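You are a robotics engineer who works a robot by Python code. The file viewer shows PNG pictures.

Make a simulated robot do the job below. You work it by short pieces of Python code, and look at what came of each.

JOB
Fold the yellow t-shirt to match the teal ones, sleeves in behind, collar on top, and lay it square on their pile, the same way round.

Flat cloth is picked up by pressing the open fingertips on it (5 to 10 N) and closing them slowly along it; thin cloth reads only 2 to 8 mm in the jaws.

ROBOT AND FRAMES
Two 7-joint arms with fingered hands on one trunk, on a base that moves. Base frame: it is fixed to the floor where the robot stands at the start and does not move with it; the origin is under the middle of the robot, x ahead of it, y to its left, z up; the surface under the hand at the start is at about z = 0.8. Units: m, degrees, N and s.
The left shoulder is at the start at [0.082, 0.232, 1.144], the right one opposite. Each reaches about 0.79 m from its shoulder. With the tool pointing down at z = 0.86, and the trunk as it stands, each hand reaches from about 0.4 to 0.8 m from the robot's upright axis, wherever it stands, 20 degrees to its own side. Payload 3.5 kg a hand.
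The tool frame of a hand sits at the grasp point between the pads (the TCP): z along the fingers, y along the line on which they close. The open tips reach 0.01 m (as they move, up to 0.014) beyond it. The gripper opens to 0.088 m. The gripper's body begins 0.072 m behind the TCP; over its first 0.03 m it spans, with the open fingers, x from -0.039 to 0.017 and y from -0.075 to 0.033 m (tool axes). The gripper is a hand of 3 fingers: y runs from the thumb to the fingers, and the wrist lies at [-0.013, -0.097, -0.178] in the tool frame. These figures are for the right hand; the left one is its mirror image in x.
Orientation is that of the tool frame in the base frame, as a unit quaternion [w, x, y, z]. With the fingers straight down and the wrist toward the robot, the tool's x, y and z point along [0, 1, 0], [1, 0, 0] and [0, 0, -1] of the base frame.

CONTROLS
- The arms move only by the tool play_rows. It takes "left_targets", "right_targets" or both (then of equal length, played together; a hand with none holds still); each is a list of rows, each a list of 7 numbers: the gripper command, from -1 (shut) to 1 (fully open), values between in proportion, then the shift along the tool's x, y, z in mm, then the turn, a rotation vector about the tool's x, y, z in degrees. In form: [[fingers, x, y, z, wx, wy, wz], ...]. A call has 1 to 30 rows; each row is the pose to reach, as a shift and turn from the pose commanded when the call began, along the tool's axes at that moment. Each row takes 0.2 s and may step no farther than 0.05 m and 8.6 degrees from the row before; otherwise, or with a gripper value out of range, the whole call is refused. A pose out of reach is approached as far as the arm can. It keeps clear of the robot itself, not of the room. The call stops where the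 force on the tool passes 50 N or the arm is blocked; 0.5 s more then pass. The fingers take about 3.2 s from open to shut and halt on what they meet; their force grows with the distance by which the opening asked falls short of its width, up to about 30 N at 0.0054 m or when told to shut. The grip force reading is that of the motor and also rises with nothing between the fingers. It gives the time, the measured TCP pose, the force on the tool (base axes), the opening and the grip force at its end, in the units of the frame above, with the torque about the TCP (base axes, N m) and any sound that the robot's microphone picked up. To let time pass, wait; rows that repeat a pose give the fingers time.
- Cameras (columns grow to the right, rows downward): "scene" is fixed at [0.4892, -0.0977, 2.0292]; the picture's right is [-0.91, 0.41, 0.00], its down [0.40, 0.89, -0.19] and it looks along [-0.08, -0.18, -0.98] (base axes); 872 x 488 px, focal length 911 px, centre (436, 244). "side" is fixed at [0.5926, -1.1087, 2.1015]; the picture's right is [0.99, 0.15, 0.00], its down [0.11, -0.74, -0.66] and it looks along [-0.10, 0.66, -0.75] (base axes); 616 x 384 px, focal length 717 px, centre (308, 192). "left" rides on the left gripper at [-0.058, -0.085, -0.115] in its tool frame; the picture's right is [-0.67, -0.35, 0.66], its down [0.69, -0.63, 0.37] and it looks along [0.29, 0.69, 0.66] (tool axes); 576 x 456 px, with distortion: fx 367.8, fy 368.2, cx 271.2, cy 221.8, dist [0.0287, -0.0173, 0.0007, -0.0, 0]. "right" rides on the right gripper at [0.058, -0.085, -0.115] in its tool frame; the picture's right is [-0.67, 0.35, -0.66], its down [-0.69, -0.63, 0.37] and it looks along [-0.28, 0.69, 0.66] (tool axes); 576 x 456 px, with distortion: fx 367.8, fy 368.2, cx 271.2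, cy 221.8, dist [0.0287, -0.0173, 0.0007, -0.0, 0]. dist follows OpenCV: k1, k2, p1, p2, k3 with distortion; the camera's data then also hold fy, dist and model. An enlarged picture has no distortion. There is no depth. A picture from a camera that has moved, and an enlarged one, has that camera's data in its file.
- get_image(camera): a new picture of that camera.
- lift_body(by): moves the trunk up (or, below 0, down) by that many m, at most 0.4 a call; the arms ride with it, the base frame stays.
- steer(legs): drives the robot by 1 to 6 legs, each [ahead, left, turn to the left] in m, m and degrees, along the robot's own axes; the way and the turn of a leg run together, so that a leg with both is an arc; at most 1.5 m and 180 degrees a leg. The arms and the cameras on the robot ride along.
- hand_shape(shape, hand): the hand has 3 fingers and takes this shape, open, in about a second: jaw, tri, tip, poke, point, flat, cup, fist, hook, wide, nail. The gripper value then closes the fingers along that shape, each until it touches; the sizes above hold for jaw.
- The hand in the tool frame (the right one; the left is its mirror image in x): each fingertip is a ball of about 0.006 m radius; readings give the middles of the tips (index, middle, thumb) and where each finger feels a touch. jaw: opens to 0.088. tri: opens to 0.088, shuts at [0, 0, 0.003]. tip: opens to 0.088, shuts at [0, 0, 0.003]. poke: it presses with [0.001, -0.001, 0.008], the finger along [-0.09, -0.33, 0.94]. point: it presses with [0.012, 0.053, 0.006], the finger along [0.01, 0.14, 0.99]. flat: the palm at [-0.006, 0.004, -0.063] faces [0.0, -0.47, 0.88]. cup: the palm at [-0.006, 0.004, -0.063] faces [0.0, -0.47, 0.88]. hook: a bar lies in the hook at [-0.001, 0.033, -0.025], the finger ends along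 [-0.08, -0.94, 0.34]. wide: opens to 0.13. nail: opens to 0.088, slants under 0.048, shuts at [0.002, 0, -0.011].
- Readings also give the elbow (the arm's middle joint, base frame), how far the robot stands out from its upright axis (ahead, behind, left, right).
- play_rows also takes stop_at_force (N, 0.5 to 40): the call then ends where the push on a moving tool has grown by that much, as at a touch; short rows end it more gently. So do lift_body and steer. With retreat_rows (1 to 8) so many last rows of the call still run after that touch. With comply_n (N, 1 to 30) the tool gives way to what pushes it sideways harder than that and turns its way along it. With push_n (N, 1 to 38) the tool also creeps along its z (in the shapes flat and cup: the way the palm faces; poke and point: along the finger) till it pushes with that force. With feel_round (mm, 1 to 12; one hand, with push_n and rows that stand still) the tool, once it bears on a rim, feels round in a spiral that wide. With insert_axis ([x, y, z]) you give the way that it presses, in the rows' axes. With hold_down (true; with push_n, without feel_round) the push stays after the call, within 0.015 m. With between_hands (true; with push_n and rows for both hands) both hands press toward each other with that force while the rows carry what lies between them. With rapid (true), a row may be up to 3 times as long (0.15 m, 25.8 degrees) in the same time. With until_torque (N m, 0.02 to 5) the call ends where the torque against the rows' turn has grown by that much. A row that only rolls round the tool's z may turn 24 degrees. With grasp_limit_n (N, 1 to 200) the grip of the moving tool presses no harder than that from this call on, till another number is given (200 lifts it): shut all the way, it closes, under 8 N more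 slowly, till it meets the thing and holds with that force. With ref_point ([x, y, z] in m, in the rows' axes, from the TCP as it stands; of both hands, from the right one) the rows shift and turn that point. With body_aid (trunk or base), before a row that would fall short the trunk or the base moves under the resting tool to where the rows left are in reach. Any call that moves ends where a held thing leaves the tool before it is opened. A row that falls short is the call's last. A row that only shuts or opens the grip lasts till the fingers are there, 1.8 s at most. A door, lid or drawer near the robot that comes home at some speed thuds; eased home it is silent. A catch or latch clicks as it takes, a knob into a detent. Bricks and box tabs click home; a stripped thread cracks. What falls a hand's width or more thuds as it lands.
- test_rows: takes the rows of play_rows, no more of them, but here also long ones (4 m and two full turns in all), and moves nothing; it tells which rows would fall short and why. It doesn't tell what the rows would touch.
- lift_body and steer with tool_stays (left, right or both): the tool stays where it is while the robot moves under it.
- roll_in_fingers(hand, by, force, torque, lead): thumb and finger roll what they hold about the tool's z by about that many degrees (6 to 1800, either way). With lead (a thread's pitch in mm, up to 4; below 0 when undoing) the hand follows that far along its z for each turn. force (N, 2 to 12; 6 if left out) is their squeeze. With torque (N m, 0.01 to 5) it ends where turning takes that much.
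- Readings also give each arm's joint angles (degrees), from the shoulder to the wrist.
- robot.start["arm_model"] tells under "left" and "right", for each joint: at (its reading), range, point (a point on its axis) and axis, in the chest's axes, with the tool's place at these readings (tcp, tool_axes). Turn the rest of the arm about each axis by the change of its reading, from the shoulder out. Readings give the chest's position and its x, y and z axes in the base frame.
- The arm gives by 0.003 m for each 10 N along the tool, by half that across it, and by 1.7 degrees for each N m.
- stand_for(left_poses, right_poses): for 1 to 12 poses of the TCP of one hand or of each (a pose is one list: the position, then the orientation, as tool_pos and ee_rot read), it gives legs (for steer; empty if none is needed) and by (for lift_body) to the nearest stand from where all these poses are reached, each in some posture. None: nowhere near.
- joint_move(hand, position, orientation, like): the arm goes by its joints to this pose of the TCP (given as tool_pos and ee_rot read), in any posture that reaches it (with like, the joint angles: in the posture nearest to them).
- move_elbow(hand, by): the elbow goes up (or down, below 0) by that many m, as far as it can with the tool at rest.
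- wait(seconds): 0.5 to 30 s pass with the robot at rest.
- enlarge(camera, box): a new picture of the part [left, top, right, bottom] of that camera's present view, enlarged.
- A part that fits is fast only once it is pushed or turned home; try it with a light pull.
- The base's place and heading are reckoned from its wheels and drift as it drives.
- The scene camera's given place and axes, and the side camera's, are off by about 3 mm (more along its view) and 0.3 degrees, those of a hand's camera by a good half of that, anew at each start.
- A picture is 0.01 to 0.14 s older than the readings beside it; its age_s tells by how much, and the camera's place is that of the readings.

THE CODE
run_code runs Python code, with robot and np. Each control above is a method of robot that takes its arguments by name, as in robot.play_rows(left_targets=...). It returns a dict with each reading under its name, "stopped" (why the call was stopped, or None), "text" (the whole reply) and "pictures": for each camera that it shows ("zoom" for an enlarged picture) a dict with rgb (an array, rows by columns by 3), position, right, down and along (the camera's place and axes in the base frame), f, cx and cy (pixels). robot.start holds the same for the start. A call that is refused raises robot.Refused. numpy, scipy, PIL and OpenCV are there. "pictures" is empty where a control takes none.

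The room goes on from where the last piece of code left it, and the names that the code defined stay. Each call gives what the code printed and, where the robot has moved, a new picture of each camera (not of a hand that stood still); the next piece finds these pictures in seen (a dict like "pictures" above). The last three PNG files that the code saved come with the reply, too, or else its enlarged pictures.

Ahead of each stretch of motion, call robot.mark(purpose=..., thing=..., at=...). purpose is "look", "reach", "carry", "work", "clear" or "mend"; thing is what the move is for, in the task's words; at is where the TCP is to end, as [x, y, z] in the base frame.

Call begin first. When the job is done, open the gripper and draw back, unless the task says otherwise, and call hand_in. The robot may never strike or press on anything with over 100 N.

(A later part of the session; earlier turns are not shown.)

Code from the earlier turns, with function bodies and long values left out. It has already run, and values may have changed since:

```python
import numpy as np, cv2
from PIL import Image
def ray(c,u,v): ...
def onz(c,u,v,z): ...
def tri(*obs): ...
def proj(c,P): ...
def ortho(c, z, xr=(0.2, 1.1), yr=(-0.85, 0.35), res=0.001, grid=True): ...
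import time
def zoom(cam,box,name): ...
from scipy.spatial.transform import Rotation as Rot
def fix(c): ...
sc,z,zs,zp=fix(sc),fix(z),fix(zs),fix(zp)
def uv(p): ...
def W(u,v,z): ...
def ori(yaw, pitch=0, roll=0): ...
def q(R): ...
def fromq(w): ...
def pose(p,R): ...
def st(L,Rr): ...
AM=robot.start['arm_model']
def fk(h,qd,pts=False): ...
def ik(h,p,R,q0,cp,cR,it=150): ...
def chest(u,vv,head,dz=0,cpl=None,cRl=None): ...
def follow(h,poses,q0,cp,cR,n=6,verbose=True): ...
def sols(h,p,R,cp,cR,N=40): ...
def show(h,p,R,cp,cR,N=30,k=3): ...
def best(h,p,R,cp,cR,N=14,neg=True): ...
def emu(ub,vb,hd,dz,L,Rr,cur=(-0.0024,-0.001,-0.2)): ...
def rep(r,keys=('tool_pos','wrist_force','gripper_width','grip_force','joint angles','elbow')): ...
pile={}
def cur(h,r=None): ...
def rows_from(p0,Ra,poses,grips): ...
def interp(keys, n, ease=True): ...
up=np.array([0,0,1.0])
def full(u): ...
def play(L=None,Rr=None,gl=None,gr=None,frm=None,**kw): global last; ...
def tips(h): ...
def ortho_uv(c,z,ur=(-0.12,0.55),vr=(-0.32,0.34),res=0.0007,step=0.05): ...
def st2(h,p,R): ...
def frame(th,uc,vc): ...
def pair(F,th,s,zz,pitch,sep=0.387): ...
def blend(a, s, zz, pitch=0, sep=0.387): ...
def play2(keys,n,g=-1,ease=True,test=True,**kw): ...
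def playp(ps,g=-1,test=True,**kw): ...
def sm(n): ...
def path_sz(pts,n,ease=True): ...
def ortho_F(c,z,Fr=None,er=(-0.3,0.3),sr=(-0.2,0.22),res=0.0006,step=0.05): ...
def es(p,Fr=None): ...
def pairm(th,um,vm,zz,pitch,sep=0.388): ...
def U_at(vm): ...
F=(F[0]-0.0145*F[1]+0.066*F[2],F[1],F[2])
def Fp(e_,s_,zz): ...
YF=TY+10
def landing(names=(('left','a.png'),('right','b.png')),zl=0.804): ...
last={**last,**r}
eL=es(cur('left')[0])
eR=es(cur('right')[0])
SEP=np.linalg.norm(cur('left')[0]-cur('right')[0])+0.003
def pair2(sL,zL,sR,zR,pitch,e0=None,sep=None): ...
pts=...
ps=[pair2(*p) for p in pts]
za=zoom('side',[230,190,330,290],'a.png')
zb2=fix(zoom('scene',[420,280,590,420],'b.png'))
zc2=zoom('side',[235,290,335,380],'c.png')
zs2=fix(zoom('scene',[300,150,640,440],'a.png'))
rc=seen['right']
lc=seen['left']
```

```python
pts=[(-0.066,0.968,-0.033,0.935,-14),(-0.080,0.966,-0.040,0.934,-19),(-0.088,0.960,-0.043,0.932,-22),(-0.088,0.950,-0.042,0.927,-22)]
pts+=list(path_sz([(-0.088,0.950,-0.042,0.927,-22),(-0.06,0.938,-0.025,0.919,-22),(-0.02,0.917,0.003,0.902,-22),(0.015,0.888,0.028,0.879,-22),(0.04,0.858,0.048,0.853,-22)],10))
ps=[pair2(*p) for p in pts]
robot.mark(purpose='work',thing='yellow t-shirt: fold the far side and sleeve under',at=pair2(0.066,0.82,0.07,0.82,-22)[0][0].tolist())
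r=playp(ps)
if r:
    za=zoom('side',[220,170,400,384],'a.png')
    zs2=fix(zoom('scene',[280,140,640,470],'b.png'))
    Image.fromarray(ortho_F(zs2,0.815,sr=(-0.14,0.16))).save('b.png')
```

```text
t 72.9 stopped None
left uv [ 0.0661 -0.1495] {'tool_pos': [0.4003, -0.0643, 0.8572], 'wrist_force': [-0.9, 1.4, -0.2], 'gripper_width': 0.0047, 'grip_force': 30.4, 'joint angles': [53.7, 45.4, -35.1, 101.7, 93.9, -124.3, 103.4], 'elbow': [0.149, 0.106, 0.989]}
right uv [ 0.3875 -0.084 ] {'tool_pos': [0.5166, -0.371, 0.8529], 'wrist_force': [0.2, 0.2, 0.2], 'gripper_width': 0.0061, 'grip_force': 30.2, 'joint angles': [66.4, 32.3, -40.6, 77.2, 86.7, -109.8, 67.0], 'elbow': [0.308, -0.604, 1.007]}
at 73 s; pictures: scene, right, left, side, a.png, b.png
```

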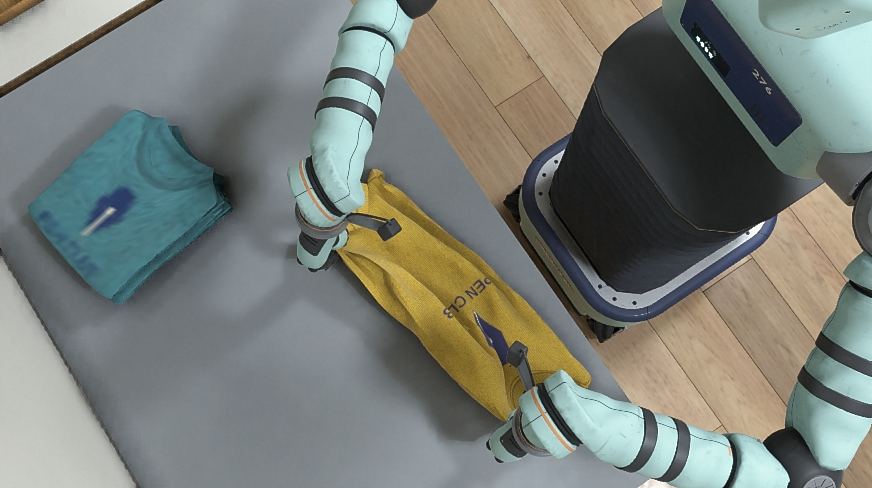

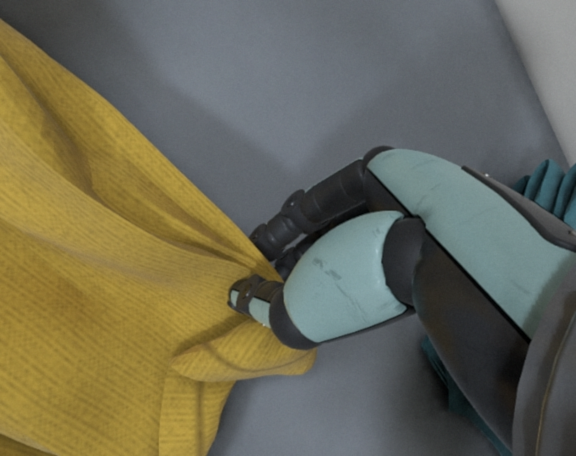

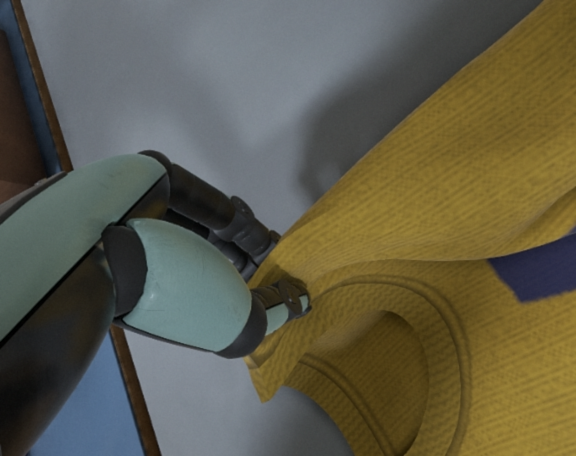

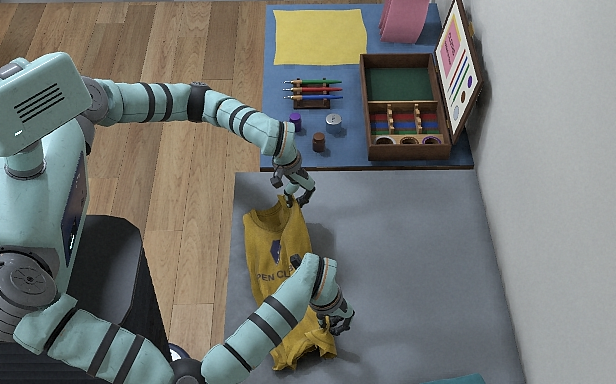

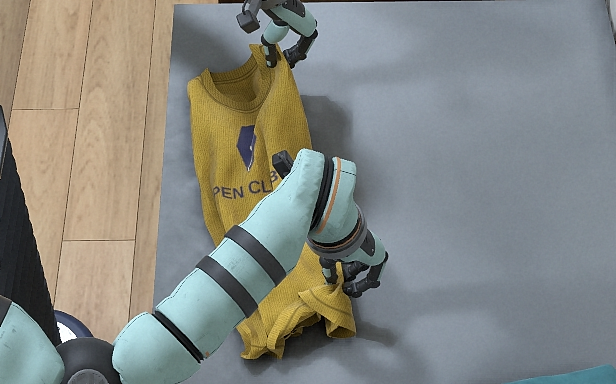

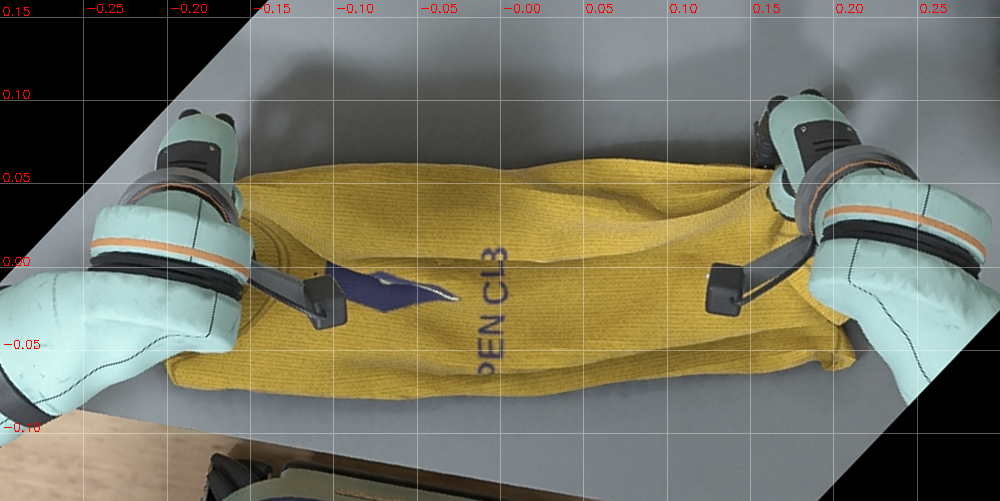

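```python
pts=path_sz([(0.04,0.858,0.048,0.853,-22),(0.06,0.842,0.07,0.839,-23),(0.078,0.829,0.09,0.828,-24)],6)
ps=[pair2(*p) for p in pts]
r=playp(ps)
if r:
    za=zoom('side',[220,170,400,384],'a.png')
    zs2=fix(zoom('scene',[260,140,640,480],'b.png'))
    Image.fromarray(ortho_F(zs2,0.815,sr=(-0.14,0.16))).save('b.png')
```

```text
t 75.1 stopped None
left uv [ 0.0601 -0.1113] {'tool_pos': [0.437, -0.0522, 0.8292], 'wrist_force': [-1.4, 1.0, -0.3], 'gripper_width': 0.0047, 'grip_force': 29.5, 'joint angles': [54.7, 39.7, -33.6, 88.4, 86.2, -118.9, 92.0], 'elbow': [0.162, 0.083, 0.977]}
right uv [ 0.3806 -0.0437] {'tool_pos': [0.5552, -0.3577, 0.8281], 'wrist_force': [0.8, 0.0, 0.3], 'gripper_width': 0.0061, 'grip_force': 30.1, 'joint angles': [71.7, 24.7, -40.9, 56.6, 81.4, -101.5, 54.1], 'elbow': [0.316, -0.556, 1.018]}
at 75 s; pictures: scene, right, left, side, a.png, b.png
```

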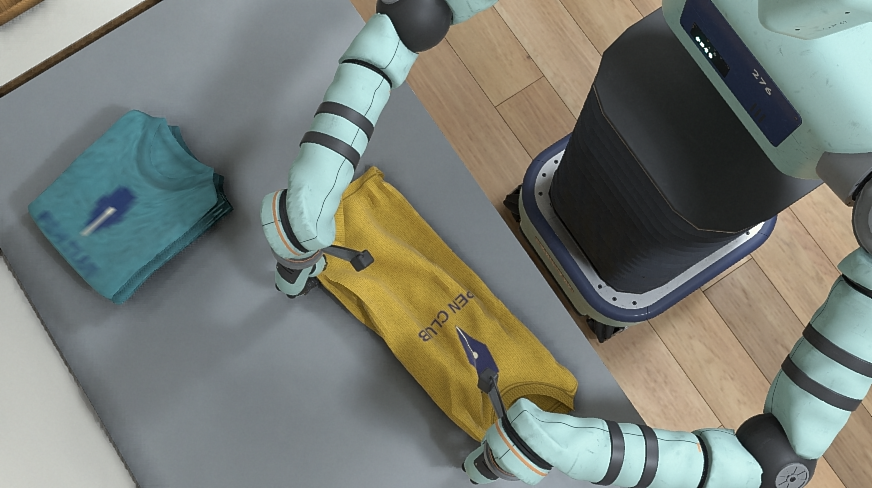

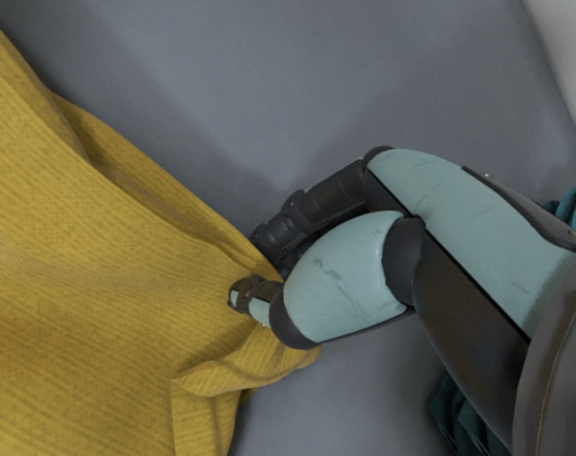

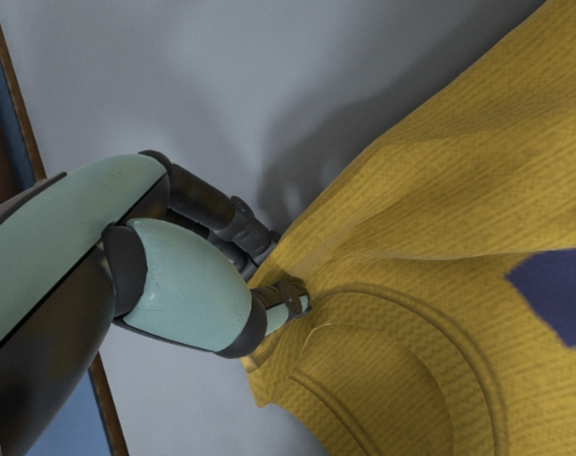

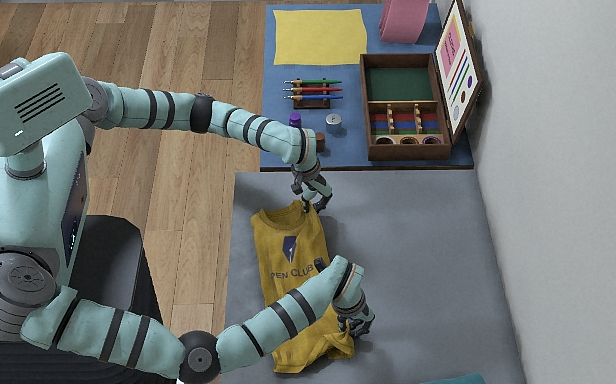

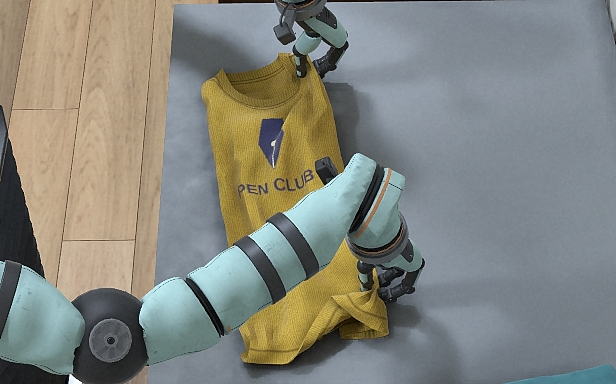

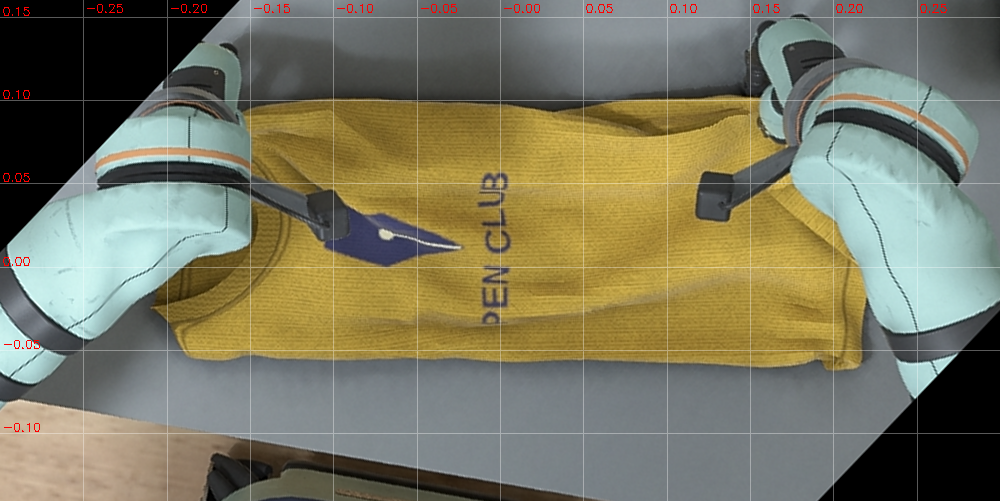

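```python
a=pair2(0.084,0.824,0.099,0.824,-24)
ps=[pair2(0.081,0.826,0.095,0.826,-24),a,a,a,a]
ps+=[pair2(0.090,0.829,0.105,0.829,-22),pair2(0.099,0.840,0.113,0.840,-18),pair2(0.104,0.86,0.116,0.86,-12),pair2(0.104,0.885,0.114,0.885,-6),pair2(0.10,0.91,0.108,0.91,0)]
g=[-1,-1,-0.75,-0.55,-0.35,-0.25,-0.1,0,0.1,0.2]
robot.mark(purpose='clear',thing='yellow t-shirt, far fold',at=ps[-1][0][0].tolist())
r=playp(ps,g)
if r:
    za=zoom('side',[220,170,400,384],'a.png')
    zs2=fix(zoom('scene',[260,140,640,480],'b.png'))
    Image.fromarray(ortho_F(zs2,0.815,sr=(-0.14,0.16))).save('b.png')
```

```text
t 78.7 stopped None
left uv [ 0.0572 -0.0895] {'tool_pos': [0.4581, -0.0458, 0.9104], 'wrist_force': [-1.3, 0.2, -0.3], 'gripper_width': 0.0515, 'grip_force': 0.0, 'joint angles': [54.7, 45.0, -31.9, 105.9, 71.5, -116.5, 97.2], 'elbow': [0.153, 0.105, 0.993]}
right uv [ 0.3771 -0.0255] {'tool_pos': [0.5726, -0.3513, 0.9098], 'wrist_force': [0.0, -1.6, -1.1], 'gripper_width': 0.0517, 'grip_force': 0.0, 'joint angles': [67.0, 34.6, -38.2, 83.5, 68.1, -92.9, 62.2], 'elbow': [0.309, -0.614, 1.015]}
at 79 s; pictures: scene, right, left, side, a.png, b.png
```

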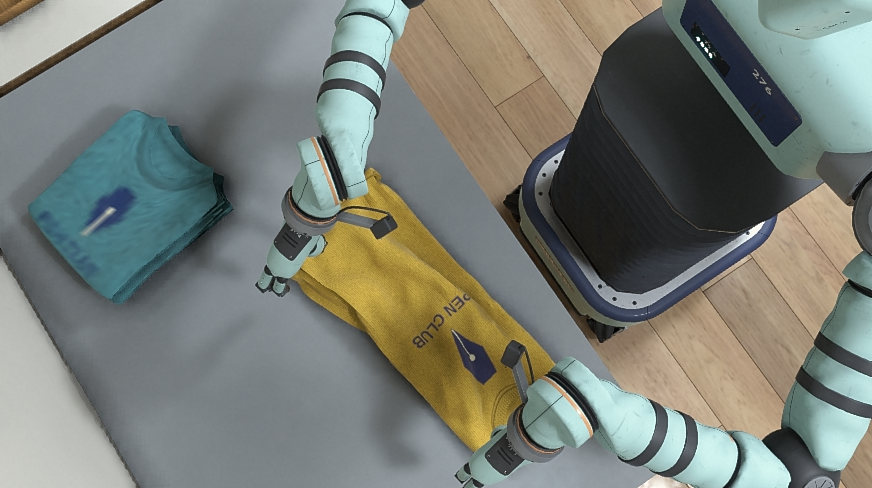

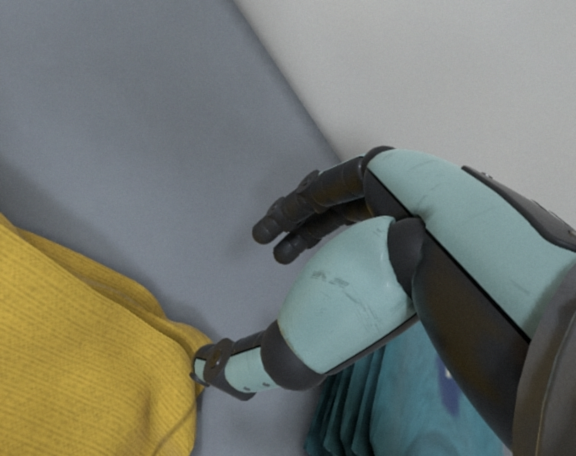

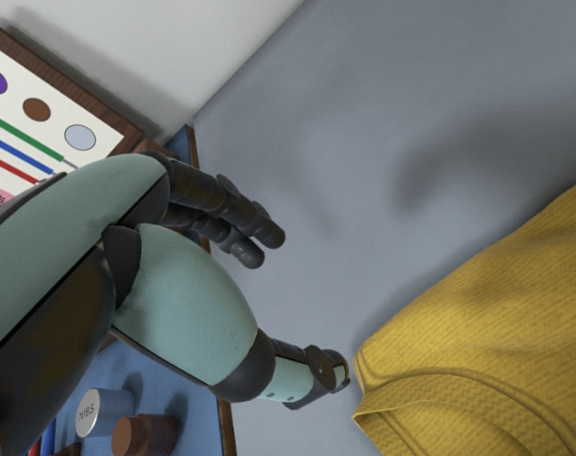

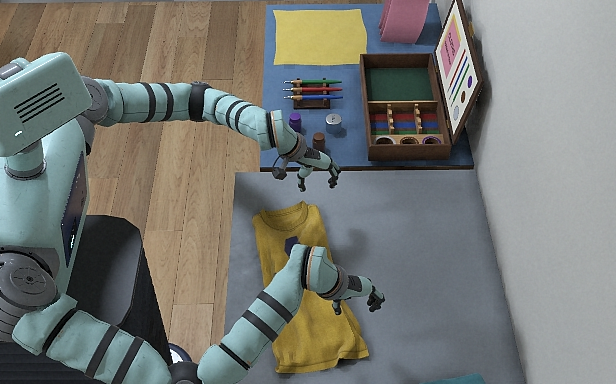

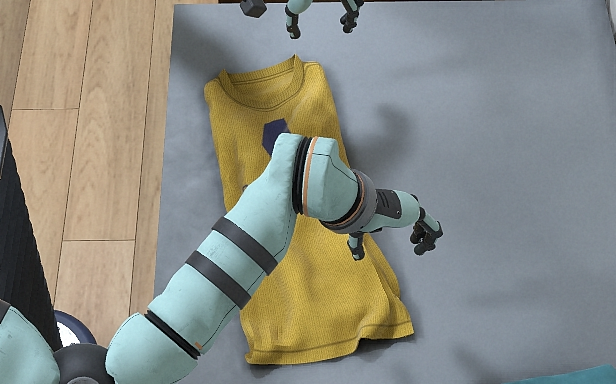

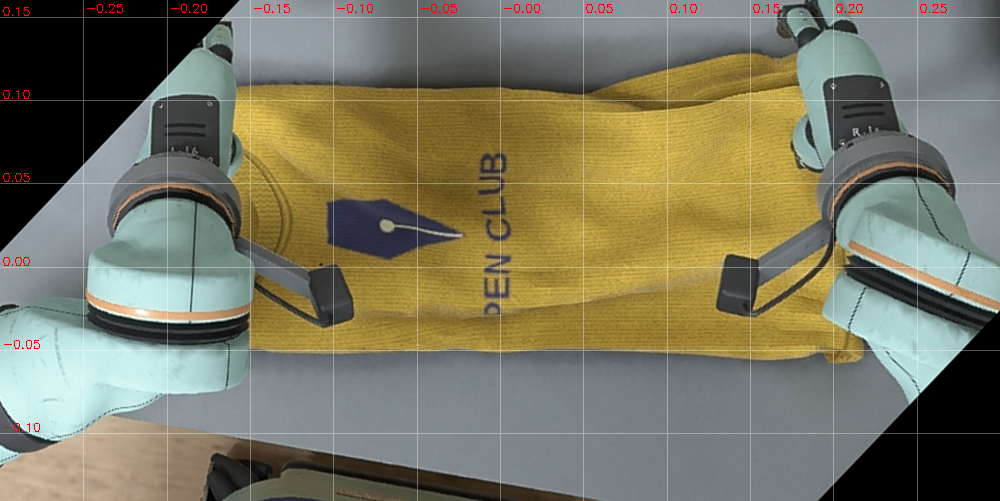

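```python
bx=last['robot x, y, heading'];print(bx,uv(bx),uv(F[0]))
def G2(zz=0.814,rl=-18,rr=20,dyl=0,dyr=0,pit=2):
    return (Fp(0.011,0.083,zz),ori(YF-90+dyl,pit,rl)),(Fp(0.011,-0.028,zz),ori(YF-90+dyr,pit,rr))
gl_,gr_=G2();print(uv(gl_[0]),uv(gr_[0]))
def okR(s): 
    qd=s[0];return qd[5]<0 and qd[0]>20 and s[2][3][2]>0.92
t0=time.time()
for ub,vb,hd in[(0.25,-0.6,8.6),(0.25,-0.55,8.6),(0.18,-0.6,8.6),(0.12,-0.6,8.6),(0.18,-0.6,-10),(0.1,-0.6,-10),(0.05,-0.58,-20),(0.257,-0.666,8.6)]:
  for dz in(0,-0.1):
    cp,cR=chest(ub,vb,hd,dz)
    l=best('left',*gl_,cp,cR,N=12)
    o=[s for s in sols('right',*gr_,cp,cR,70) if okR(s)];o.sort(key=lambda s:-s[1])
    print(ub,vb,hd,dz,'L',None if l is None else (round(l[1]),l[0][3].round()),'R',len(o),[(round(s[1]),s[0].round().astype(int).tolist()) for s in o[:2]])
print(time.time()-t0)
```

```text
[-0.0789, -0.3359, 8.6] [ 0.2572 -0.6661] [ 0.2358 -0.1599]
[ 0.2322 -0.0763] [ 0.2515 -0.1856]
0.25 -0.6 8.6 0 L (43, np.float64(67.0)) R 4 [(26, [118, 3, -118, 96, 121, -99, -131]), (11, [89, 11, -92, 97, 126, -153, -105])]
0.25 -0.6 8.6 -0.1 L (15, np.float64(76.0)) R 3 [(32, [135, 10, -115, 104, 132, -97, -138]), (10, [105, 17, -89, 104, 143, -154, -102])]
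0.25 -0.55 8.6 0 L (49, np.float64(84.0)) R 1 [(5, [90, 9, -95, 104, 136, -159, -89])]
0.25 -0.55 8.6 -0.1 L (43, np.float64(91.0)) R 3 [(29, [132, 10, -108, 111, 135, -106, -124]), (20, [111, 14, -93, 111, 144, -143, -100])]
0.18 -0.6 8.6 0 L (41, np.float64(59.0)) R 2 [(34, [105, 19, -111, 110, 113, -117, -120]), (2, [83, 24, -91, 110, 128, -162, -98])]
0.18 -0.6 8.6 -0.1 L (38, np.float64(68.0)) R 4 [(27, [132, 21, -118, 117, 123, -97, -133]), (24, [138, 17, -123, 117, 124, -87, -138])]
0.12 -0.6 8.6 0 L (35, np.float64(47.0)) R 3 [(25, [106, 29, -117, 119, 105, -112, -121]), (4, [79, 35, -91, 119, 121, -160, -102])]
0.12 -0.6 8.6 -0.1 L (38, np.float64(58.0)) R 3 [(17, [120, 36, -112, 127, 119, -113, -126]), (15, [100, 41, -92, 127, 133, -149, -107])]
0.18 -0.6 -10 0 L (55, np.float64(87.0)) R 1 [(25, [105, 2, -105, 93, 108, -118, -136])]
0.18 -0.6 -10 -0.1 L (44, np.float64(94.0)) R 2 [(32, [121, 9, -101, 100, 121, -116, -139]), (26, [131, 6, -108, 100, 121, -101, -146])]
0.1 -0.6 -10 0 L (56, np.float64(77.0)) R 1 [(11, [136, -6, -136, 103, 107, -62, -149])]
0.1 -0.6 -10 -0.1 L (45, np.float64(85.0)) R 0 []
0.05 -0.58 -20 0 L (56, np.float64(88.0)) R 1 [(2, [65, 16, -73, 105, 89, -162, -146])]
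0.05 -0.58 -20 -0.1 L (48, np.float64(96.0)) R 4 [(27, [106, 24, -92, 113, 108, -129, -145]), (19, [97, 23, -84, 113, 112, -145, -139])]
0.257 -0.666 8.6 0 L (29, np.float64(31.0)) R 3 [(17, [87, 11, -87, 83, 113, -147, -125]), (2, [80, 10, -80, 83, 116, -162, -117])]
0.257 -0.666 8.6 -0.1 L (39, np.float64(46.0)) R 5 [(35, [117, 15, -103, 91, 127, -120, -137]), (26, [127, 11, -114, 90, 129, -104, -146])]
12.55370283126831
at 79 s; pictures: none, as the robot has not moved
```

```python
def carry_pair(mid,yaw,half,rl=-18,rr=20,pit=2):
    # yaw: the hands' heading; the left hand is on their left
    lft=Rot.from_euler('z',yaw,degrees=True).apply([0,1,0])
    return (mid+half*lft,ori(yaw,pit,rl)),(mid-half*lft,ori(yaw,pit,rr))
MID=Fp(0.011,0.0275,0);HALF=0.0555
def testp(ks,g=0,shift=np.zeros(3),which='both'):
    a={}
    if which in('both','left'): a['left_targets']=rows_from(*cur('left'),[(k[0][0]-shift,k[0][1]) for k in ks],g)
    if which in('both','right'): a['right_targets']=rows_from(*cur('right'),[(k[1][0]-shift,k[1][1]) for k in ks],g)
    t=robot.test_rows(**a)['text'];return t.split('left fingertips')[0].split('right fingertips')[0].strip()
for ub,vb in[(0.2,-0.59),(0.15,-0.6),(0.257,-0.6)]:
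    sh=W(ub,vb,0)-W(*uv(bx),0)
    ks=[carry_pair(MID+0.92*up,YF-45,0.11,-9,10),carry_pair(MID+0.88*up,YF-90,0.06),carry_pair(MID+0.814*up,YF-90,HALF),carry_pair(MID+1.07*up,YF-90,HALF),carry_pair(MID+1.07*up,YF-45,HALF),carry_pair(MID+1.07*up,20,HALF)]
    print(ub,vb,testp(ks,shift=sh))
```

```text
0.2 -0.59 right hand would fall short: row 1, 2, 3, 4, 5 (row 1: joint 7 at its end (1 is at the shoulder); short by 0.036 m and 7.0 degrees; another posture of the arm reaches the last pose; with body_aid the robot looks for a place from which the rows are in reach)
0.15 -0.6 right hand would fall short: row 1, 2, 3, 4, 5 (row 1: joint 4, 7 at its end (1 is at the shoulder); short by 0.01 m and 2.0 degrees; another posture of the arm reaches the last pose; with body_aid the robot looks for a place from which the rows are in reach)
0.257 -0.6 right hand would fall short: row 1, 2, 3, 4, 5 (row 1: joint 7 at its end (1 is at the shoulder); short by 0.044 m and 9.0 degrees; another posture of the arm reaches the last pose; with body_aid the robot looks for a place from which the rows are in reach)
at 79 s; pictures: scene, side
```

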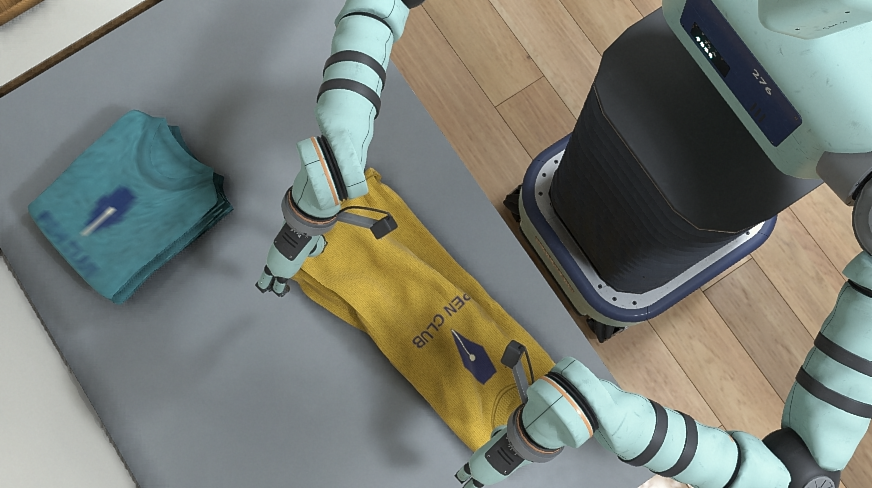

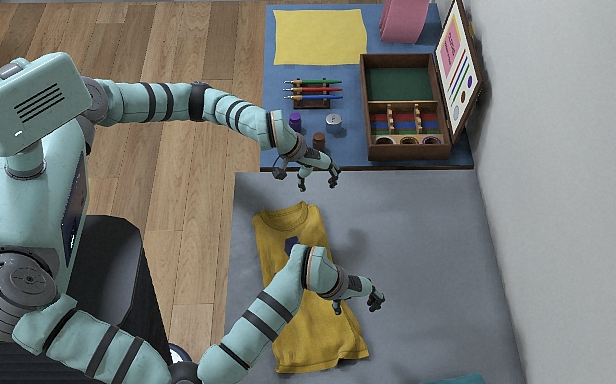

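```python
def ik2(h,p,R,q0,cp,cR,it=25,kn=0.0):
    pc=cR.T@(np.array(p)-cp);Rc=cR.T@R.as_matrix();qd=np.array(q0,float);rg=np.array(AM[h]['range']);mid=rg.mean(1);hw=(rg[:,1]-rg[:,0])/2
    for k in range(it):
        t,Rt,P,Ax=fk(h,qd,True)
        e=np.r_[pc-t,0.2*Rot.from_matrix(Rc@Rt.T).as_rotvec()]
        if np.linalg.norm(e)<3e-4 and k>=3: break
        J=np.vstack([np.cross(Ax,t-P).T,0.2*Ax.T]);Jp=J.T@np.linalg.inv(J@J.T+2e-5*np.eye(6))
        dq=np.degrees(Jp@e)
        if k<3:
            x=(qd-mid)/hw;g=-x**7*kn;g=(np.eye(7)-Jp@J)@g;dq+=g*min(1,2.5/max(abs(g).max(),1e-9))
        dq*=min(1,10/max(abs(dq).max(),1e-9));qd=np.clip(qd+dq,rg[:,0]+1,rg[:,1]-1)
    return qd,np.linalg.norm(e),(cR@P.T).T+cp
def run_path(h,q0,keys,cp,cR,kn=20):
    rg=np.array(AM[h]['range']);qd=q0;mm=1e9;we=0;zmin=9
    for a,b in zip(keys[:-1],keys[1:]):
        for s in np.linspace(0,1,7)[1:]:
            qd,e,P=ik2(h,a[0]+(b[0]-a[0])*s,a[1]*Rot.from_rotvec((a[1].inv()*b[1]).as_rotvec()*s),qd,cp,cR,kn=kn)
            mm=min(mm,np.minimum(qd-rg[:,0],rg[:,1]-qd).min());we=max(we,e)
            if we>0.005: return qd,mm,we
    return qd,mm,we
t0=time.time()
for ub,vb,hd,dz in[(0.2,-0.59,8.6,0),(0.257,-0.62,8.6,0),(0.12,-0.6,8.6,0),(0.15,-0.6,-10,0),(0.2,-0.57,8.6,0.1),(0.12,-0.56,-5,0.1),(0.0,-0.56,-20,0.05)]:
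    cp,cR=chest(ub,vb,hd,dz);fw=Rot.from_euler('z',hd,degrees=True).apply([1,0,0]);b=W(ub,vb,0)
    ks=[carry_pair(MID+0.814*up,YF-90,HALF),carry_pair(MID+1.07*up,YF-80,HALF),carry_pair(b+0.55*fw+1.08*up,hd-35,HALF),carry_pair(b+0.58*fw+1.08*up,hd+10,HALF),carry_pair(b+0.70*fw+0.88*up,hd+10,HALF)]
    o=[s for s in sols('right',*ks[0][1],cp,cR,120) if s[1]>6 and s[2][3][2]>0.88]
    res=[]
    for s in o:
        qd,mm,we=run_path('right',s[0],[k[1] for k in ks],cp,cR)
        if we<0.005: res.append((min(mm,s[1]),s[0].round().astype(int).tolist(),qd.round().astype(int).tolist(),uv(s[2][3]).round(2).tolist(),round(s[2][3][2],2)))
    res.sort(key=lambda x:-x[0]);print(ub,vb,hd,dz,len(o),len(res))
    for x in res[:3]:print('    ',round(x[0]),*x[1:])
print(time.time()-t0)
```

```text
0.2 -0.59 8.6 0 17 12
     18 [113, 12, -116, 108, -132, 106, -9] [93, 34, -92, 53, -91, 35, -154] [0.36, -0.22] 1.18
     18 [111, 13, -115, 108, -134, 108, -11] [93, 34, -92, 53, -91, 35, -154] [0.36, -0.22] 1.17
     18 [111, 13, -115, 108, -135, 109, -11] [93, 34, -92, 53, -91, 35, -154] [0.36, -0.21] 1.17
0.257 -0.62 8.6 0 20 16
     18 [119, 2, -120, 91, -117, 97, -14] [93, 34, -92, 53, -91, 35, -154] [0.35, -0.27] 1.19
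     18 [118, 2, -119, 91, -119, 98, -15] [93, 34, -92, 53, -91, 35, -154] [0.36, -0.27] 1.19
     18 [118, 2, -119, 91, -119, 98, -15] [93, 34, -92, 53, -91, 35, -154] [0.36, -0.27] 1.19
0.12 -0.6 8.6 0 9 6
     12 [120, 18, -131, 118, -128, 87, 2] [93, 34, -92, 53, -91, 35, -154] [0.3, -0.23] 1.22
     12 [106, 28, -117, 119, -147, 111, -14] [93, 34, -92, 53, -91, 35, -154] [0.37, -0.22] 1.17
     12 [103, 30, -114, 119, -151, 116, -17] [93, 34, -92, 53, -91, 35, -154] [0.38, -0.22] 1.16
0.15 -0.6 -10 0 13 11
     18 [120, 1, -119, 97, -128, 93, -18] [93, 34, -92, 53, -91, 35, -154] [0.35, -0.3] 1.19
     18 [117, 2, -116, 97, -132, 98, -21] [93, 34, -92, 53, -91, 35, -154] [0.36, -0.3] 1.18
     18 [111, 5, -111, 97, -143, 107, -27] [93, 34, -92, 53, -91, 35, -154] [0.38, -0.29] 1.16
0.2 -0.57 8.6 0.1 27 2
     3 [92, 8, -116, 97, -152, 115, -13] [83, 22, -89, 35, -82, 29, -169] [0.37, -0.2] 1.16
     3 [98, 4, -123, 97, -140, 104, -5] [83, 22, -89, 35, -82, 29, -169] [0.34, -0.2] 1.19
0.12 -0.56 -5 0.1 43 6
     3 [98, 5, -123, 100, -150, 103, -12] [83, 22, -89, 35, -82, 29, -169] [0.35, -0.24] 1.19
     3 [98, 5, -124, 100, -150, 103, -11] [83, 22, -89, 35, -82, 29, -169] [0.35, -0.24] 1.19
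     3 [100, 4, -125, 100, -148, 101, -10] [83, 22, -89, 35, -82, 29, -169] [0.34, -0.24] 1.19
0.0 -0.56 -20 0.05 34 7
     13 [116, 6, -134, 106, -141, 78, -7] [88, 29, -92, 46, -88, 30, -158] [0.29, -0.3] 1.23
     13 [109, 13, -126, 106, -151, 90, -17] [88, 29, -92, 46, -88, 30, -158] [0.33, -0.31] 1.21
     13 [109, 13, -126, 106, -151, 90, -18] [88, 29, -92, 46, -88, 30, -158] [0.33, -0.31] 1.21
9.307441234588623
at 79 s; pictures: none, as the robot has not moved
```

```python
pc_=(pile['far-left']+pile['far-right'])/2;pn_=(pile['near-left']+pile['near-right'])/2
ax=pc_-pn_;PY=np.degrees(np.arctan2(ax[1],ax[0]));A=np.array([np.cos(np.radians(PY)),np.sin(np.radians(PY)),0]);B=np.array([-A[1],A[0],0])
PF=np.r_[pc_[:2],0];print('pile yaw',PY,PF,uv(PF),'collar',((pile['collar l']+pile['collar r'])/2-PF)@A,((pile['collar l']+pile['collar r'])/2-PF)@B)
qR0=np.array([113,12,-116,108,-132,106,-9.]);qL0=np.array(last['left_joint angles'])
for ub,vb,dz in[(0.257,-0.666,-0.1),(0.257,-0.666,-0.15),(0.2,-0.59,0),(0.2,-0.6,-0.08)]:
    cp,cR=chest(ub,vb,8.6,dz);b=W(ub,vb,0);fw=Rot.from_euler('z',8.6,degrees=True).apply([1,0,0])
    ks=[carry_pair(MID+0.814*up,YF-90,HALF),carry_pair(MID+1.07*up,YF-80,HALF),carry_pair(b+0.55*fw+1.08*up,-25,HALF),carry_pair(b+0.54*fw+1.08*up,PY,HALF)]
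    qr,e,P=ik2('right',*ks[0][1],qR0,cp,cR,it=80,kn=20);ql,mmL,we=run_path('left',qL0,[cur('left'),ks[0][0]],cp,cR)
    print((ub,vb,dz),'grasp R',qr.round(),round(e,4),'L',ql.round(),round(we,4))
    qr,mr,er=run_path('right',qr,[k[1] for k in ks],cp,cR);ql,ml,el=run_path('left',ql,[k[0] for k in ks],cp,cR)
    print('   turn R',qr.round(),round(mr),round(er,4),'L',ql.round(),round(ml),round(el,4))
    for u2,hd in[(0.62,8.6),(0.68,20)]:
      for pit in(0,-15):
        cp2,cR2=chest(u2,-0.53,hd,dz)
        k2=[carry_pair(PF-0.21*A+1.06*up,PY,HALF),carry_pair(PF-0.03*A+0.885*up,PY,HALF,pit=pit)]
        a=run_path('right',ik2('right',*k2[0][1],qr,cp2,cR2,it=60)[0],[k[1] for k in k2],cp2,cR2);c=run_path('left',ik2('left',*k2[0][0],ql,cp2,cR2,it=60)[0],[k[0] for k in k2],cp2,cR2)
        print('      pile',u2,hd,pit,'R',a[0].round(),round(a[1]),round(a[2],3),'L',c[0].round(),round(c[1]),round(c[2],3))
```

```text
pile yaw 20.349079768954727 [ 0.8477 -0.5043  0.    ] [0.5723 0.2214] collar -0.2130579221613276 -0.0030519345172652698
(0.257, -0.666, -0.1) grasp R [ 125.   12. -112.   90. -120.  107.  -32.] 0.0 L [  76.   18.  -24.   46.  117. -110.   -9.] 0.0001
   turn R [ 123.   63.  -84.   96.  -99.   68. -139.] 19 0.0 L [ 109.   54.  -56.  104.  110. -111.  127.] 31 0.0
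      pile 0.62 8.6 0 R [ 102.   21.  -82.   28.  -87.   56. -171.] 1 0.015 L [ 87.  39. -57.  66.  79. -77.  85.] 42 0.0
      pile 0.62 8.6 -15 R [ 107.   16.  -85.   14.  -85.   77. -171.] 1 0.045 L [ 93.  31. -55.  43.  97. -86.  74.] 41 0.0
      pile 0.68 20 0 R [ 102.   39.  -90.   53.  -95.   49. -149.] 23 0.0 L [ 92.  23. -52.  44.  80. -71.  65.] 42 0.0
      pile 0.68 20 -15 R [ 103.   24.  -88.   20.  -85.   74. -170.] 2 0.047 L [103.  10. -50.   7.  96. -79.  47.] 5 0.021
(0.257, -0.666, -0.15) grasp R [ 131.   16. -110.   92. -117.  110.  -37.] 0.0 L [  80.   19.  -22.   48.  120. -116.   -1.] 0.0001
   turn R [ 126.   61.  -80.   89.  -98.   76. -146.] 15 0.0 L [ 115.   53.  -57.   96.  116. -114.  124.] 24 0.0
      pile 0.62 8.6 0 R [ 107.   20.  -81.   23.  -88.   62. -171.] 1 0.029 L [ 92.  40. -57.  64.  85. -81.  85.] 47 0.0
      pile 0.62 8.6 -15 R [ 112.   16.  -85.   12.  -85.   82. -171.] 1 0.045 L [ 99.  31. -55.  39. 101. -91.  74.] 37 0.0
      pile 0.68 20 0 R [ 106.   40.  -88.   51.  -95.   56. -153.] 19 0.0 L [ 97.  24. -52.  42.  85. -75.  65.] 40 0.0
      pile 0.68 20 -15 R [ 108.   22.  -88.   13.  -86.   81. -170.] 2 0.064 L [104.  17. -57.  21. 104. -83.  57.] 19 0.02
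(0.2, -0.59, 0) grasp R [ 114.   12. -118.  108. -130.  103.   -8.] 0.0 L [ 62.  18. -38.  65. 108. -90.  -8.] 0.0001
   turn R [ 119.   63.  -95.  105. -106.   51. -124.] 22 0.0 L [  94.   52.  -56.  113.   96. -108.  131.] 31 0.0
      pile 0.62 8.6 0 R [  94.   11.  -80.   13.  -83.   48. -171.] 1 0.051 L [ 77.  34. -56.  63.  67. -66.  83.] 35 0.0
      pile 0.62 8.6 -15 R [  98.   11.  -85.   11.  -82.   67. -171.] 1 0.05 L [ 84.  26. -53.  40.  87. -75.  69.] 37 0.0
      pile 0.68 20 0 R [  94.   34.  -94.   49.  -94.   38. -146.] 26 0.0 L [ 84.  18. -54.  39.  72. -59.  60.] 37 0.0
      pile 0.68 20 -15 R [  94.   21.  -88.   18.  -82.   63. -167.] 5 0.046 L [ 94.   7. -50.   8.  90. -68.  43.] 6 0.025
(0.2, -0.6, -0.08) grasp R [ 124.   19. -112.  113. -124.  106.  -15.] 0.0 L [  67.   17.  -30.   69.  111. -102.    4.] 0.0002
   turn R [ 122.   63.  -85.   98. -100.   65. -136.] 18 0.0 L [ 106.   54.  -57.  106.  107. -110.  128.] 32 0.0
      pile 0.62 8.6 0 R [ 100.   20.  -83.   28.  -87.   53. -171.] 1 0.014 L [ 85.  38. -58.  66.  77. -74.  85.] 40 0.0
      pile 0.62 8.6 -15 R [ 106.   15.  -85.   14.  -85.   75. -171.] 1 0.06 L [ 91.  30. -55.  43.  95. -84.  74.] 41 0.0
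      pile 0.68 20 0 R [ 101.   39.  -91.   53.  -96.   47. -148.] 24 0.0 L [ 90.  23. -54.  44.  79. -68.  64.] 42 0.0
      pile 0.68 20 -15 R [ 101.   24.  -88.   20.  -84.   72. -171.] 1 0.045 L [101.  10. -51.   9.  96. -77.  47.] 7 0.02
at 79 s; pictures: none, as the robot has not moved
```

```python
s=fix(seen['scene'])
for px in[(504,203),(512,188),(603,343),(622,332),(520,215),(540,265),(580,315)]: 
    print(px,[uv(onz(s,*px,zz)).round(3).tolist() for zz in(0.06,0.2)])
qr=np.array([119,63,-95,105,-106,51,-124.]);ql=np.array([94,52,-56,113,96,-108,131.])
for dz in(0,-0.07):
  for u2,hd in[(0.54,9),(0.58,9),(0.6,12),(0.64,12)]:
    out='dz %.2f u %.2f hd %d'%(dz,u2,hd)
    for pit in(0,8,15):
        cp2,cR2=chest(u2,-0.53,hd,dz)
        k2=[carry_pair(PF-0.21*A+1.06*up,PY,HALF),carry_pair(PF-0.028*A+0.885*up,PY,HALF,pit=pit)]
        a=run_path('right',ik2('right',*k2[0][1],qr,cp2,cR2,it=60)[0],[k[1] for k in k2],cp2,cR2);c=run_path('left',ik2('left',*k2[0][0],ql,cp2,cR2,it=60)[0],[k[0] for k in k2],cp2,cR2)
        out+=' | p%d R j4 %d j7 %d e %.3f L j4 %d e %.3f'%(pit,a[0][3],a[0][6],a[2],c[0][3],c[2])
    print(out)
```

```text
(504, 203) [[0.441, -0.447], [0.417, -0.42]]
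(512, 188) [[0.459, -0.481], [0.434, -0.452]]
(603, 343) [[0.066, -0.449], [0.07, -0.422]]
(622, 332) [[0.063, -0.497], [0.066, -0.467]]
(520, 215) [[0.398, -0.461], [0.378, -0.433]]
(540, 265) [[0.281, -0.434], [0.27, -0.408]]
(580, 315) [[0.143, -0.443], [0.141, -0.416]]
dz 0.00 u 0.54 hd 9 | p0 R j4 33 j7 -171 e 0.036 L j4 51 e 0.000 | p8 R j4 48 j7 -166 e 0.000 L j4 59 e 0.000 | p15 R j4 55 j7 -149 e 0.000 L j4 64 e 0.000
dz 0.00 u 0.58 hd 9 | p0 R j4 28 j7 -171 e 0.030 L j4 57 e 0.000 | p8 R j4 45 j7 -161 e 0.000 L j4 65 e 0.000 | p15 R j4 53 j7 -138 e 0.000 L j4 69 e 0.000
dz 0.00 u 0.60 hd 12 | p0 R j4 37 j7 -168 e 0.000 L j4 52 e 0.000 | p8 R j4 50 j7 -150 e 0.000 L j4 61 e 0.000 | p15 R j4 57 j7 -121 e 0.000 L j4 66 e 0.000
dz 0.00 u 0.64 hd 12 | p0 R j4 28 j7 -169 e 0.000 L j4 56 e 0.000 | p8 R j4 45 j7 -147 e 0.000 L j4 64 e 0.000 | p15 R j4 53 j7 -118 e 0.000 L j4 69 e 0.000
dz -0.07 u 0.54 hd 9 | p0 R j4 39 j7 -171 e 0.022 L j4 55 e 0.000 | p8 R j4 53 j7 -164 e 0.000 L j4 63 e 0.000 | p15 R j4 60 j7 -149 e 0.000 L j4 69 e 0.000
dz -0.07 u 0.58 hd 9 | p0 R j4 35 j7 -171 e 0.013 L j4 60 e 0.000 | p8 R j4 50 j7 -159 e 0.000 L j4 68 e 0.000 | p15 R j4 58 j7 -141 e 0.000 L j4 74 e 0.000
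dz -0.07 u 0.60 hd 12 | p0 R j4 43 j7 -166 e 0.000 L j4 56 e 0.000 | p8 R j4 55 j7 -150 e 0.000 L j4 65 e 0.000 | p15 R j4 63 j7 -130 e 0.000 L j4 71 e 0.000
dz -0.07 u 0.64 hd 12 | p0 R j4 36 j7 -165 e 0.000 L j4 59 e 0.000 | p8 R j4 50 j7 -147 e 0.000 L j4 68 e 0.000 | p15 R j4 58 j7 -126 e 0.000 L j4 74 e 0.000
at 79 s; pictures: none, as the robot has not moved
```

```python
cp,cR=chest(*uv(bx),8.6,-0.1)
def sweep(h,qa,qb,cp,cR):
    for s in np.linspace(0,1,11):
        qd=qa+(qb-qa)*s;t,Rt,P,Ax=fk(h,qd,True);t=cR@t+cp;Rt=cR@Rt;P=(cR@P.T).T+cp
        cam=t+Rt@np.array([0.058 if h=='right' else -0.058,-0.085,-0.115])
        print('%.1f tcp'%s,uv(t).round(2),t[2].round(2),'cam',uv(cam).round(2),cam[2].round(2),'wrist',uv(P[5]).round(2),P[5][2].round(2),'elbow',uv(P[3]).round(2),P[3][2].round(2))
qa,e,_=ik2('right',cur('right')[0]+0.08*up,cur('right')[1],np.array(last['right_joint angles']),cp,cR,it=80,kn=0)
pre=carry_pair(MID+0.97*up,YF-90,HALF)
qb,e2,_=ik2('right',*pre[1],np.array([125,12,-112,90,-120,107,-32.]),cp,cR,it=80,kn=20)
print(qa.round(),e,qb.round(),e2);sweep('right',qa,qb,cp,cR)
```

```text
[  86.   37.  -33.   78.   89. -114.   69.] 4.817163065786923e-06 [ 143.   21. -109.   90. -111.  116.  -51.] 0.00012588572904181659
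0.0 tcp [ 0.38 -0.03] 0.99 cam [ 0.34 -0.12] 1.1 wrist [ 0.41 -0.12] 1.17 elbow [ 0.58 -0.29] 1.02
0.1 tcp [0.32 0.01] 1.04 cam [ 0.29 -0.12] 1.11 wrist [ 0.36 -0.13] 1.18 elbow [ 0.56 -0.29] 1.04
0.2 tcp [0.25 0.03] 1.12 cam [ 0.25 -0.13] 1.12 wrist [ 0.31 -0.16] 1.18 elbow [ 0.54 -0.29] 1.06
0.3 tcp [ 0.17 -0.  ] 1.18 cam [ 0.21 -0.14] 1.12 wrist [ 0.27 -0.18] 1.19 elbow [ 0.52 -0.29] 1.09
0.4 tcp [ 0.09 -0.07] 1.22 cam [ 0.18 -0.15] 1.12 wrist [ 0.24 -0.2 ] 1.18 elbow [ 0.5  -0.29] 1.11
0.5 tcp [ 0.02 -0.16] 1.19 cam [ 0.16 -0.16] 1.12 wrist [ 0.21 -0.22] 1.18 elbow [ 0.49 -0.3 ] 1.13
0.6 tcp [-0.01 -0.23] 1.12 cam [ 0.14 -0.18] 1.12 wrist [ 0.19 -0.24] 1.17 elbow [ 0.47 -0.3 ] 1.16
0.7 tcp [ 0.01 -0.27] 1.03 cam [ 0.12 -0.19] 1.11 wrist [ 0.18 -0.25] 1.16 elbow [ 0.45 -0.32] 1.18
0.8 tcp [ 0.08 -0.26] 0.96 cam [ 0.12 -0.19] 1.1 wrist [ 0.17 -0.27] 1.14 elbow [ 0.44 -0.33] 1.2
0.9 tcp [ 0.17 -0.22] 0.94 cam [ 0.14 -0.19] 1.09 wrist [ 0.16 -0.27] 1.14 elbow [ 0.43 -0.34] 1.22
1.0 tcp [ 0.25 -0.19] 0.97 cam [ 0.16 -0.19] 1.09 wrist [ 0.16 -0.28] 1.13 elbow [ 0.41 -0.36] 1.24
at 79 s; pictures: none, as the robot has not moved
```

```python
cp=np.array(last['chest position']);cR=np.array(last['chest axes']).T
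pre=carry_pair(MID+1.0*up+0.05*F[1],YF-85,HALF)
qb,e2,_=ik2('right',*pre[1],np.array([120,12,-112,90,-120,107,-32.]),cp,cR,it=80,kn=5);print(qb.round(),e2)
robot.mark(purpose='reach',thing='yellow t-shirt, near edge at its middle',at=G2()[1][0].tolist())
try:
    r=robot.joint_move(hand='right',position=pre[1][0].tolist(),orientation=q(pre[1][1]),like=qb.tolist());last={**last,**r};rep(r)
except robot.Refused as ex: print('refused',ex)
```

```text
[ 134.   29. -111.  104. -120.  106.  -41.] 5.6790755240187206e-05
t 83.0 stopped None
left uv [ 0.0564 -0.0901] {'tool_pos': [0.4573, -0.0452, 0.9101], 'wrist_force': [-1.3, -0.1, 0.4], 'gripper_width': 0.0515, 'grip_force': 0.1, 'joint angles': [54.6, 45.0, -31.9, 105.8, 71.5, -116.4, 97.1], 'elbow': [0.153, 0.105, 0.993]}
right uv [ 0.305  -0.1759] {'tool_pos': [0.4126, -0.3043, 1.0005], 'wrist_force': [-1.0, 1.2, -0.6], 'gripper_width': 0.0521, 'grip_force': 0.0, 'joint angles': [134.7, 28.7, -111.4, 103.7, -118.8, 105.6, -40.6], 'elbow': [0.278, -0.486, 1.315]}
at 83 s; pictures: scene, right, side
```

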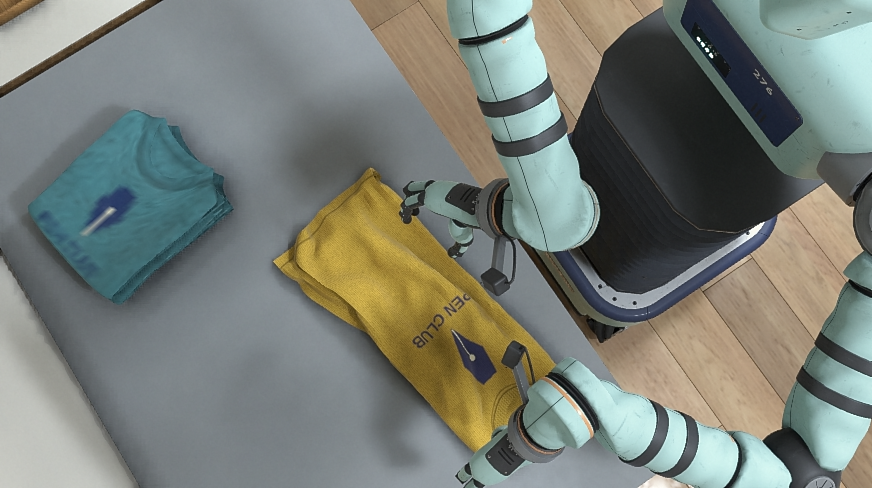

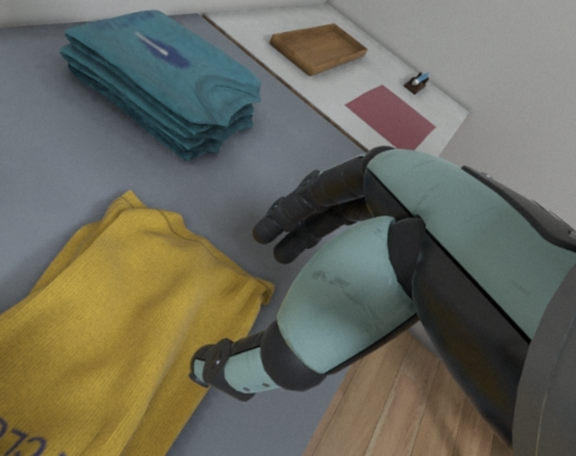

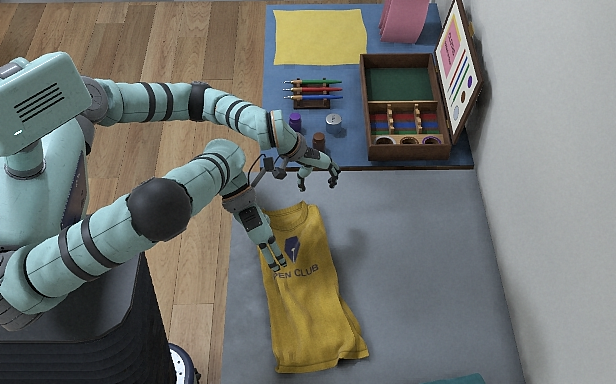

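```python
za=zoom('side',[230,190,390,384],'a.png')
zs2=fix(zoom('scene',[260,150,600,480],'b.png'))
Image.fromarray(np.vstack([ortho_F(zs2,0.82,sr=(-0.1,0.17)),ortho_F(za,0.82,sr=(-0.1,0.17))])).save('c.png')
rc=seen['right']
print('pile check',tri((zp,482,236),(rc,203,122)),pile['near-left'], onz(rc,63,31,0.8544),pile['far-left'],onz(rc,153,10,0.8546),pile['far-right'])
```

```text
pile check (array([ 0.6382, -0.487 ,  0.8647]), [0.0052, 0.0052]) [ 0.6432 -0.4864  0.8553] [ 0.8268225 -0.427323   0.8544   ] [ 0.8187 -0.4243  0.8544] [ 0.88244559 -0.58502208  0.8546    ] [ 0.8767 -0.5843  0.8546]
at 83 s; pictures: a.png, b.png, c.png
```

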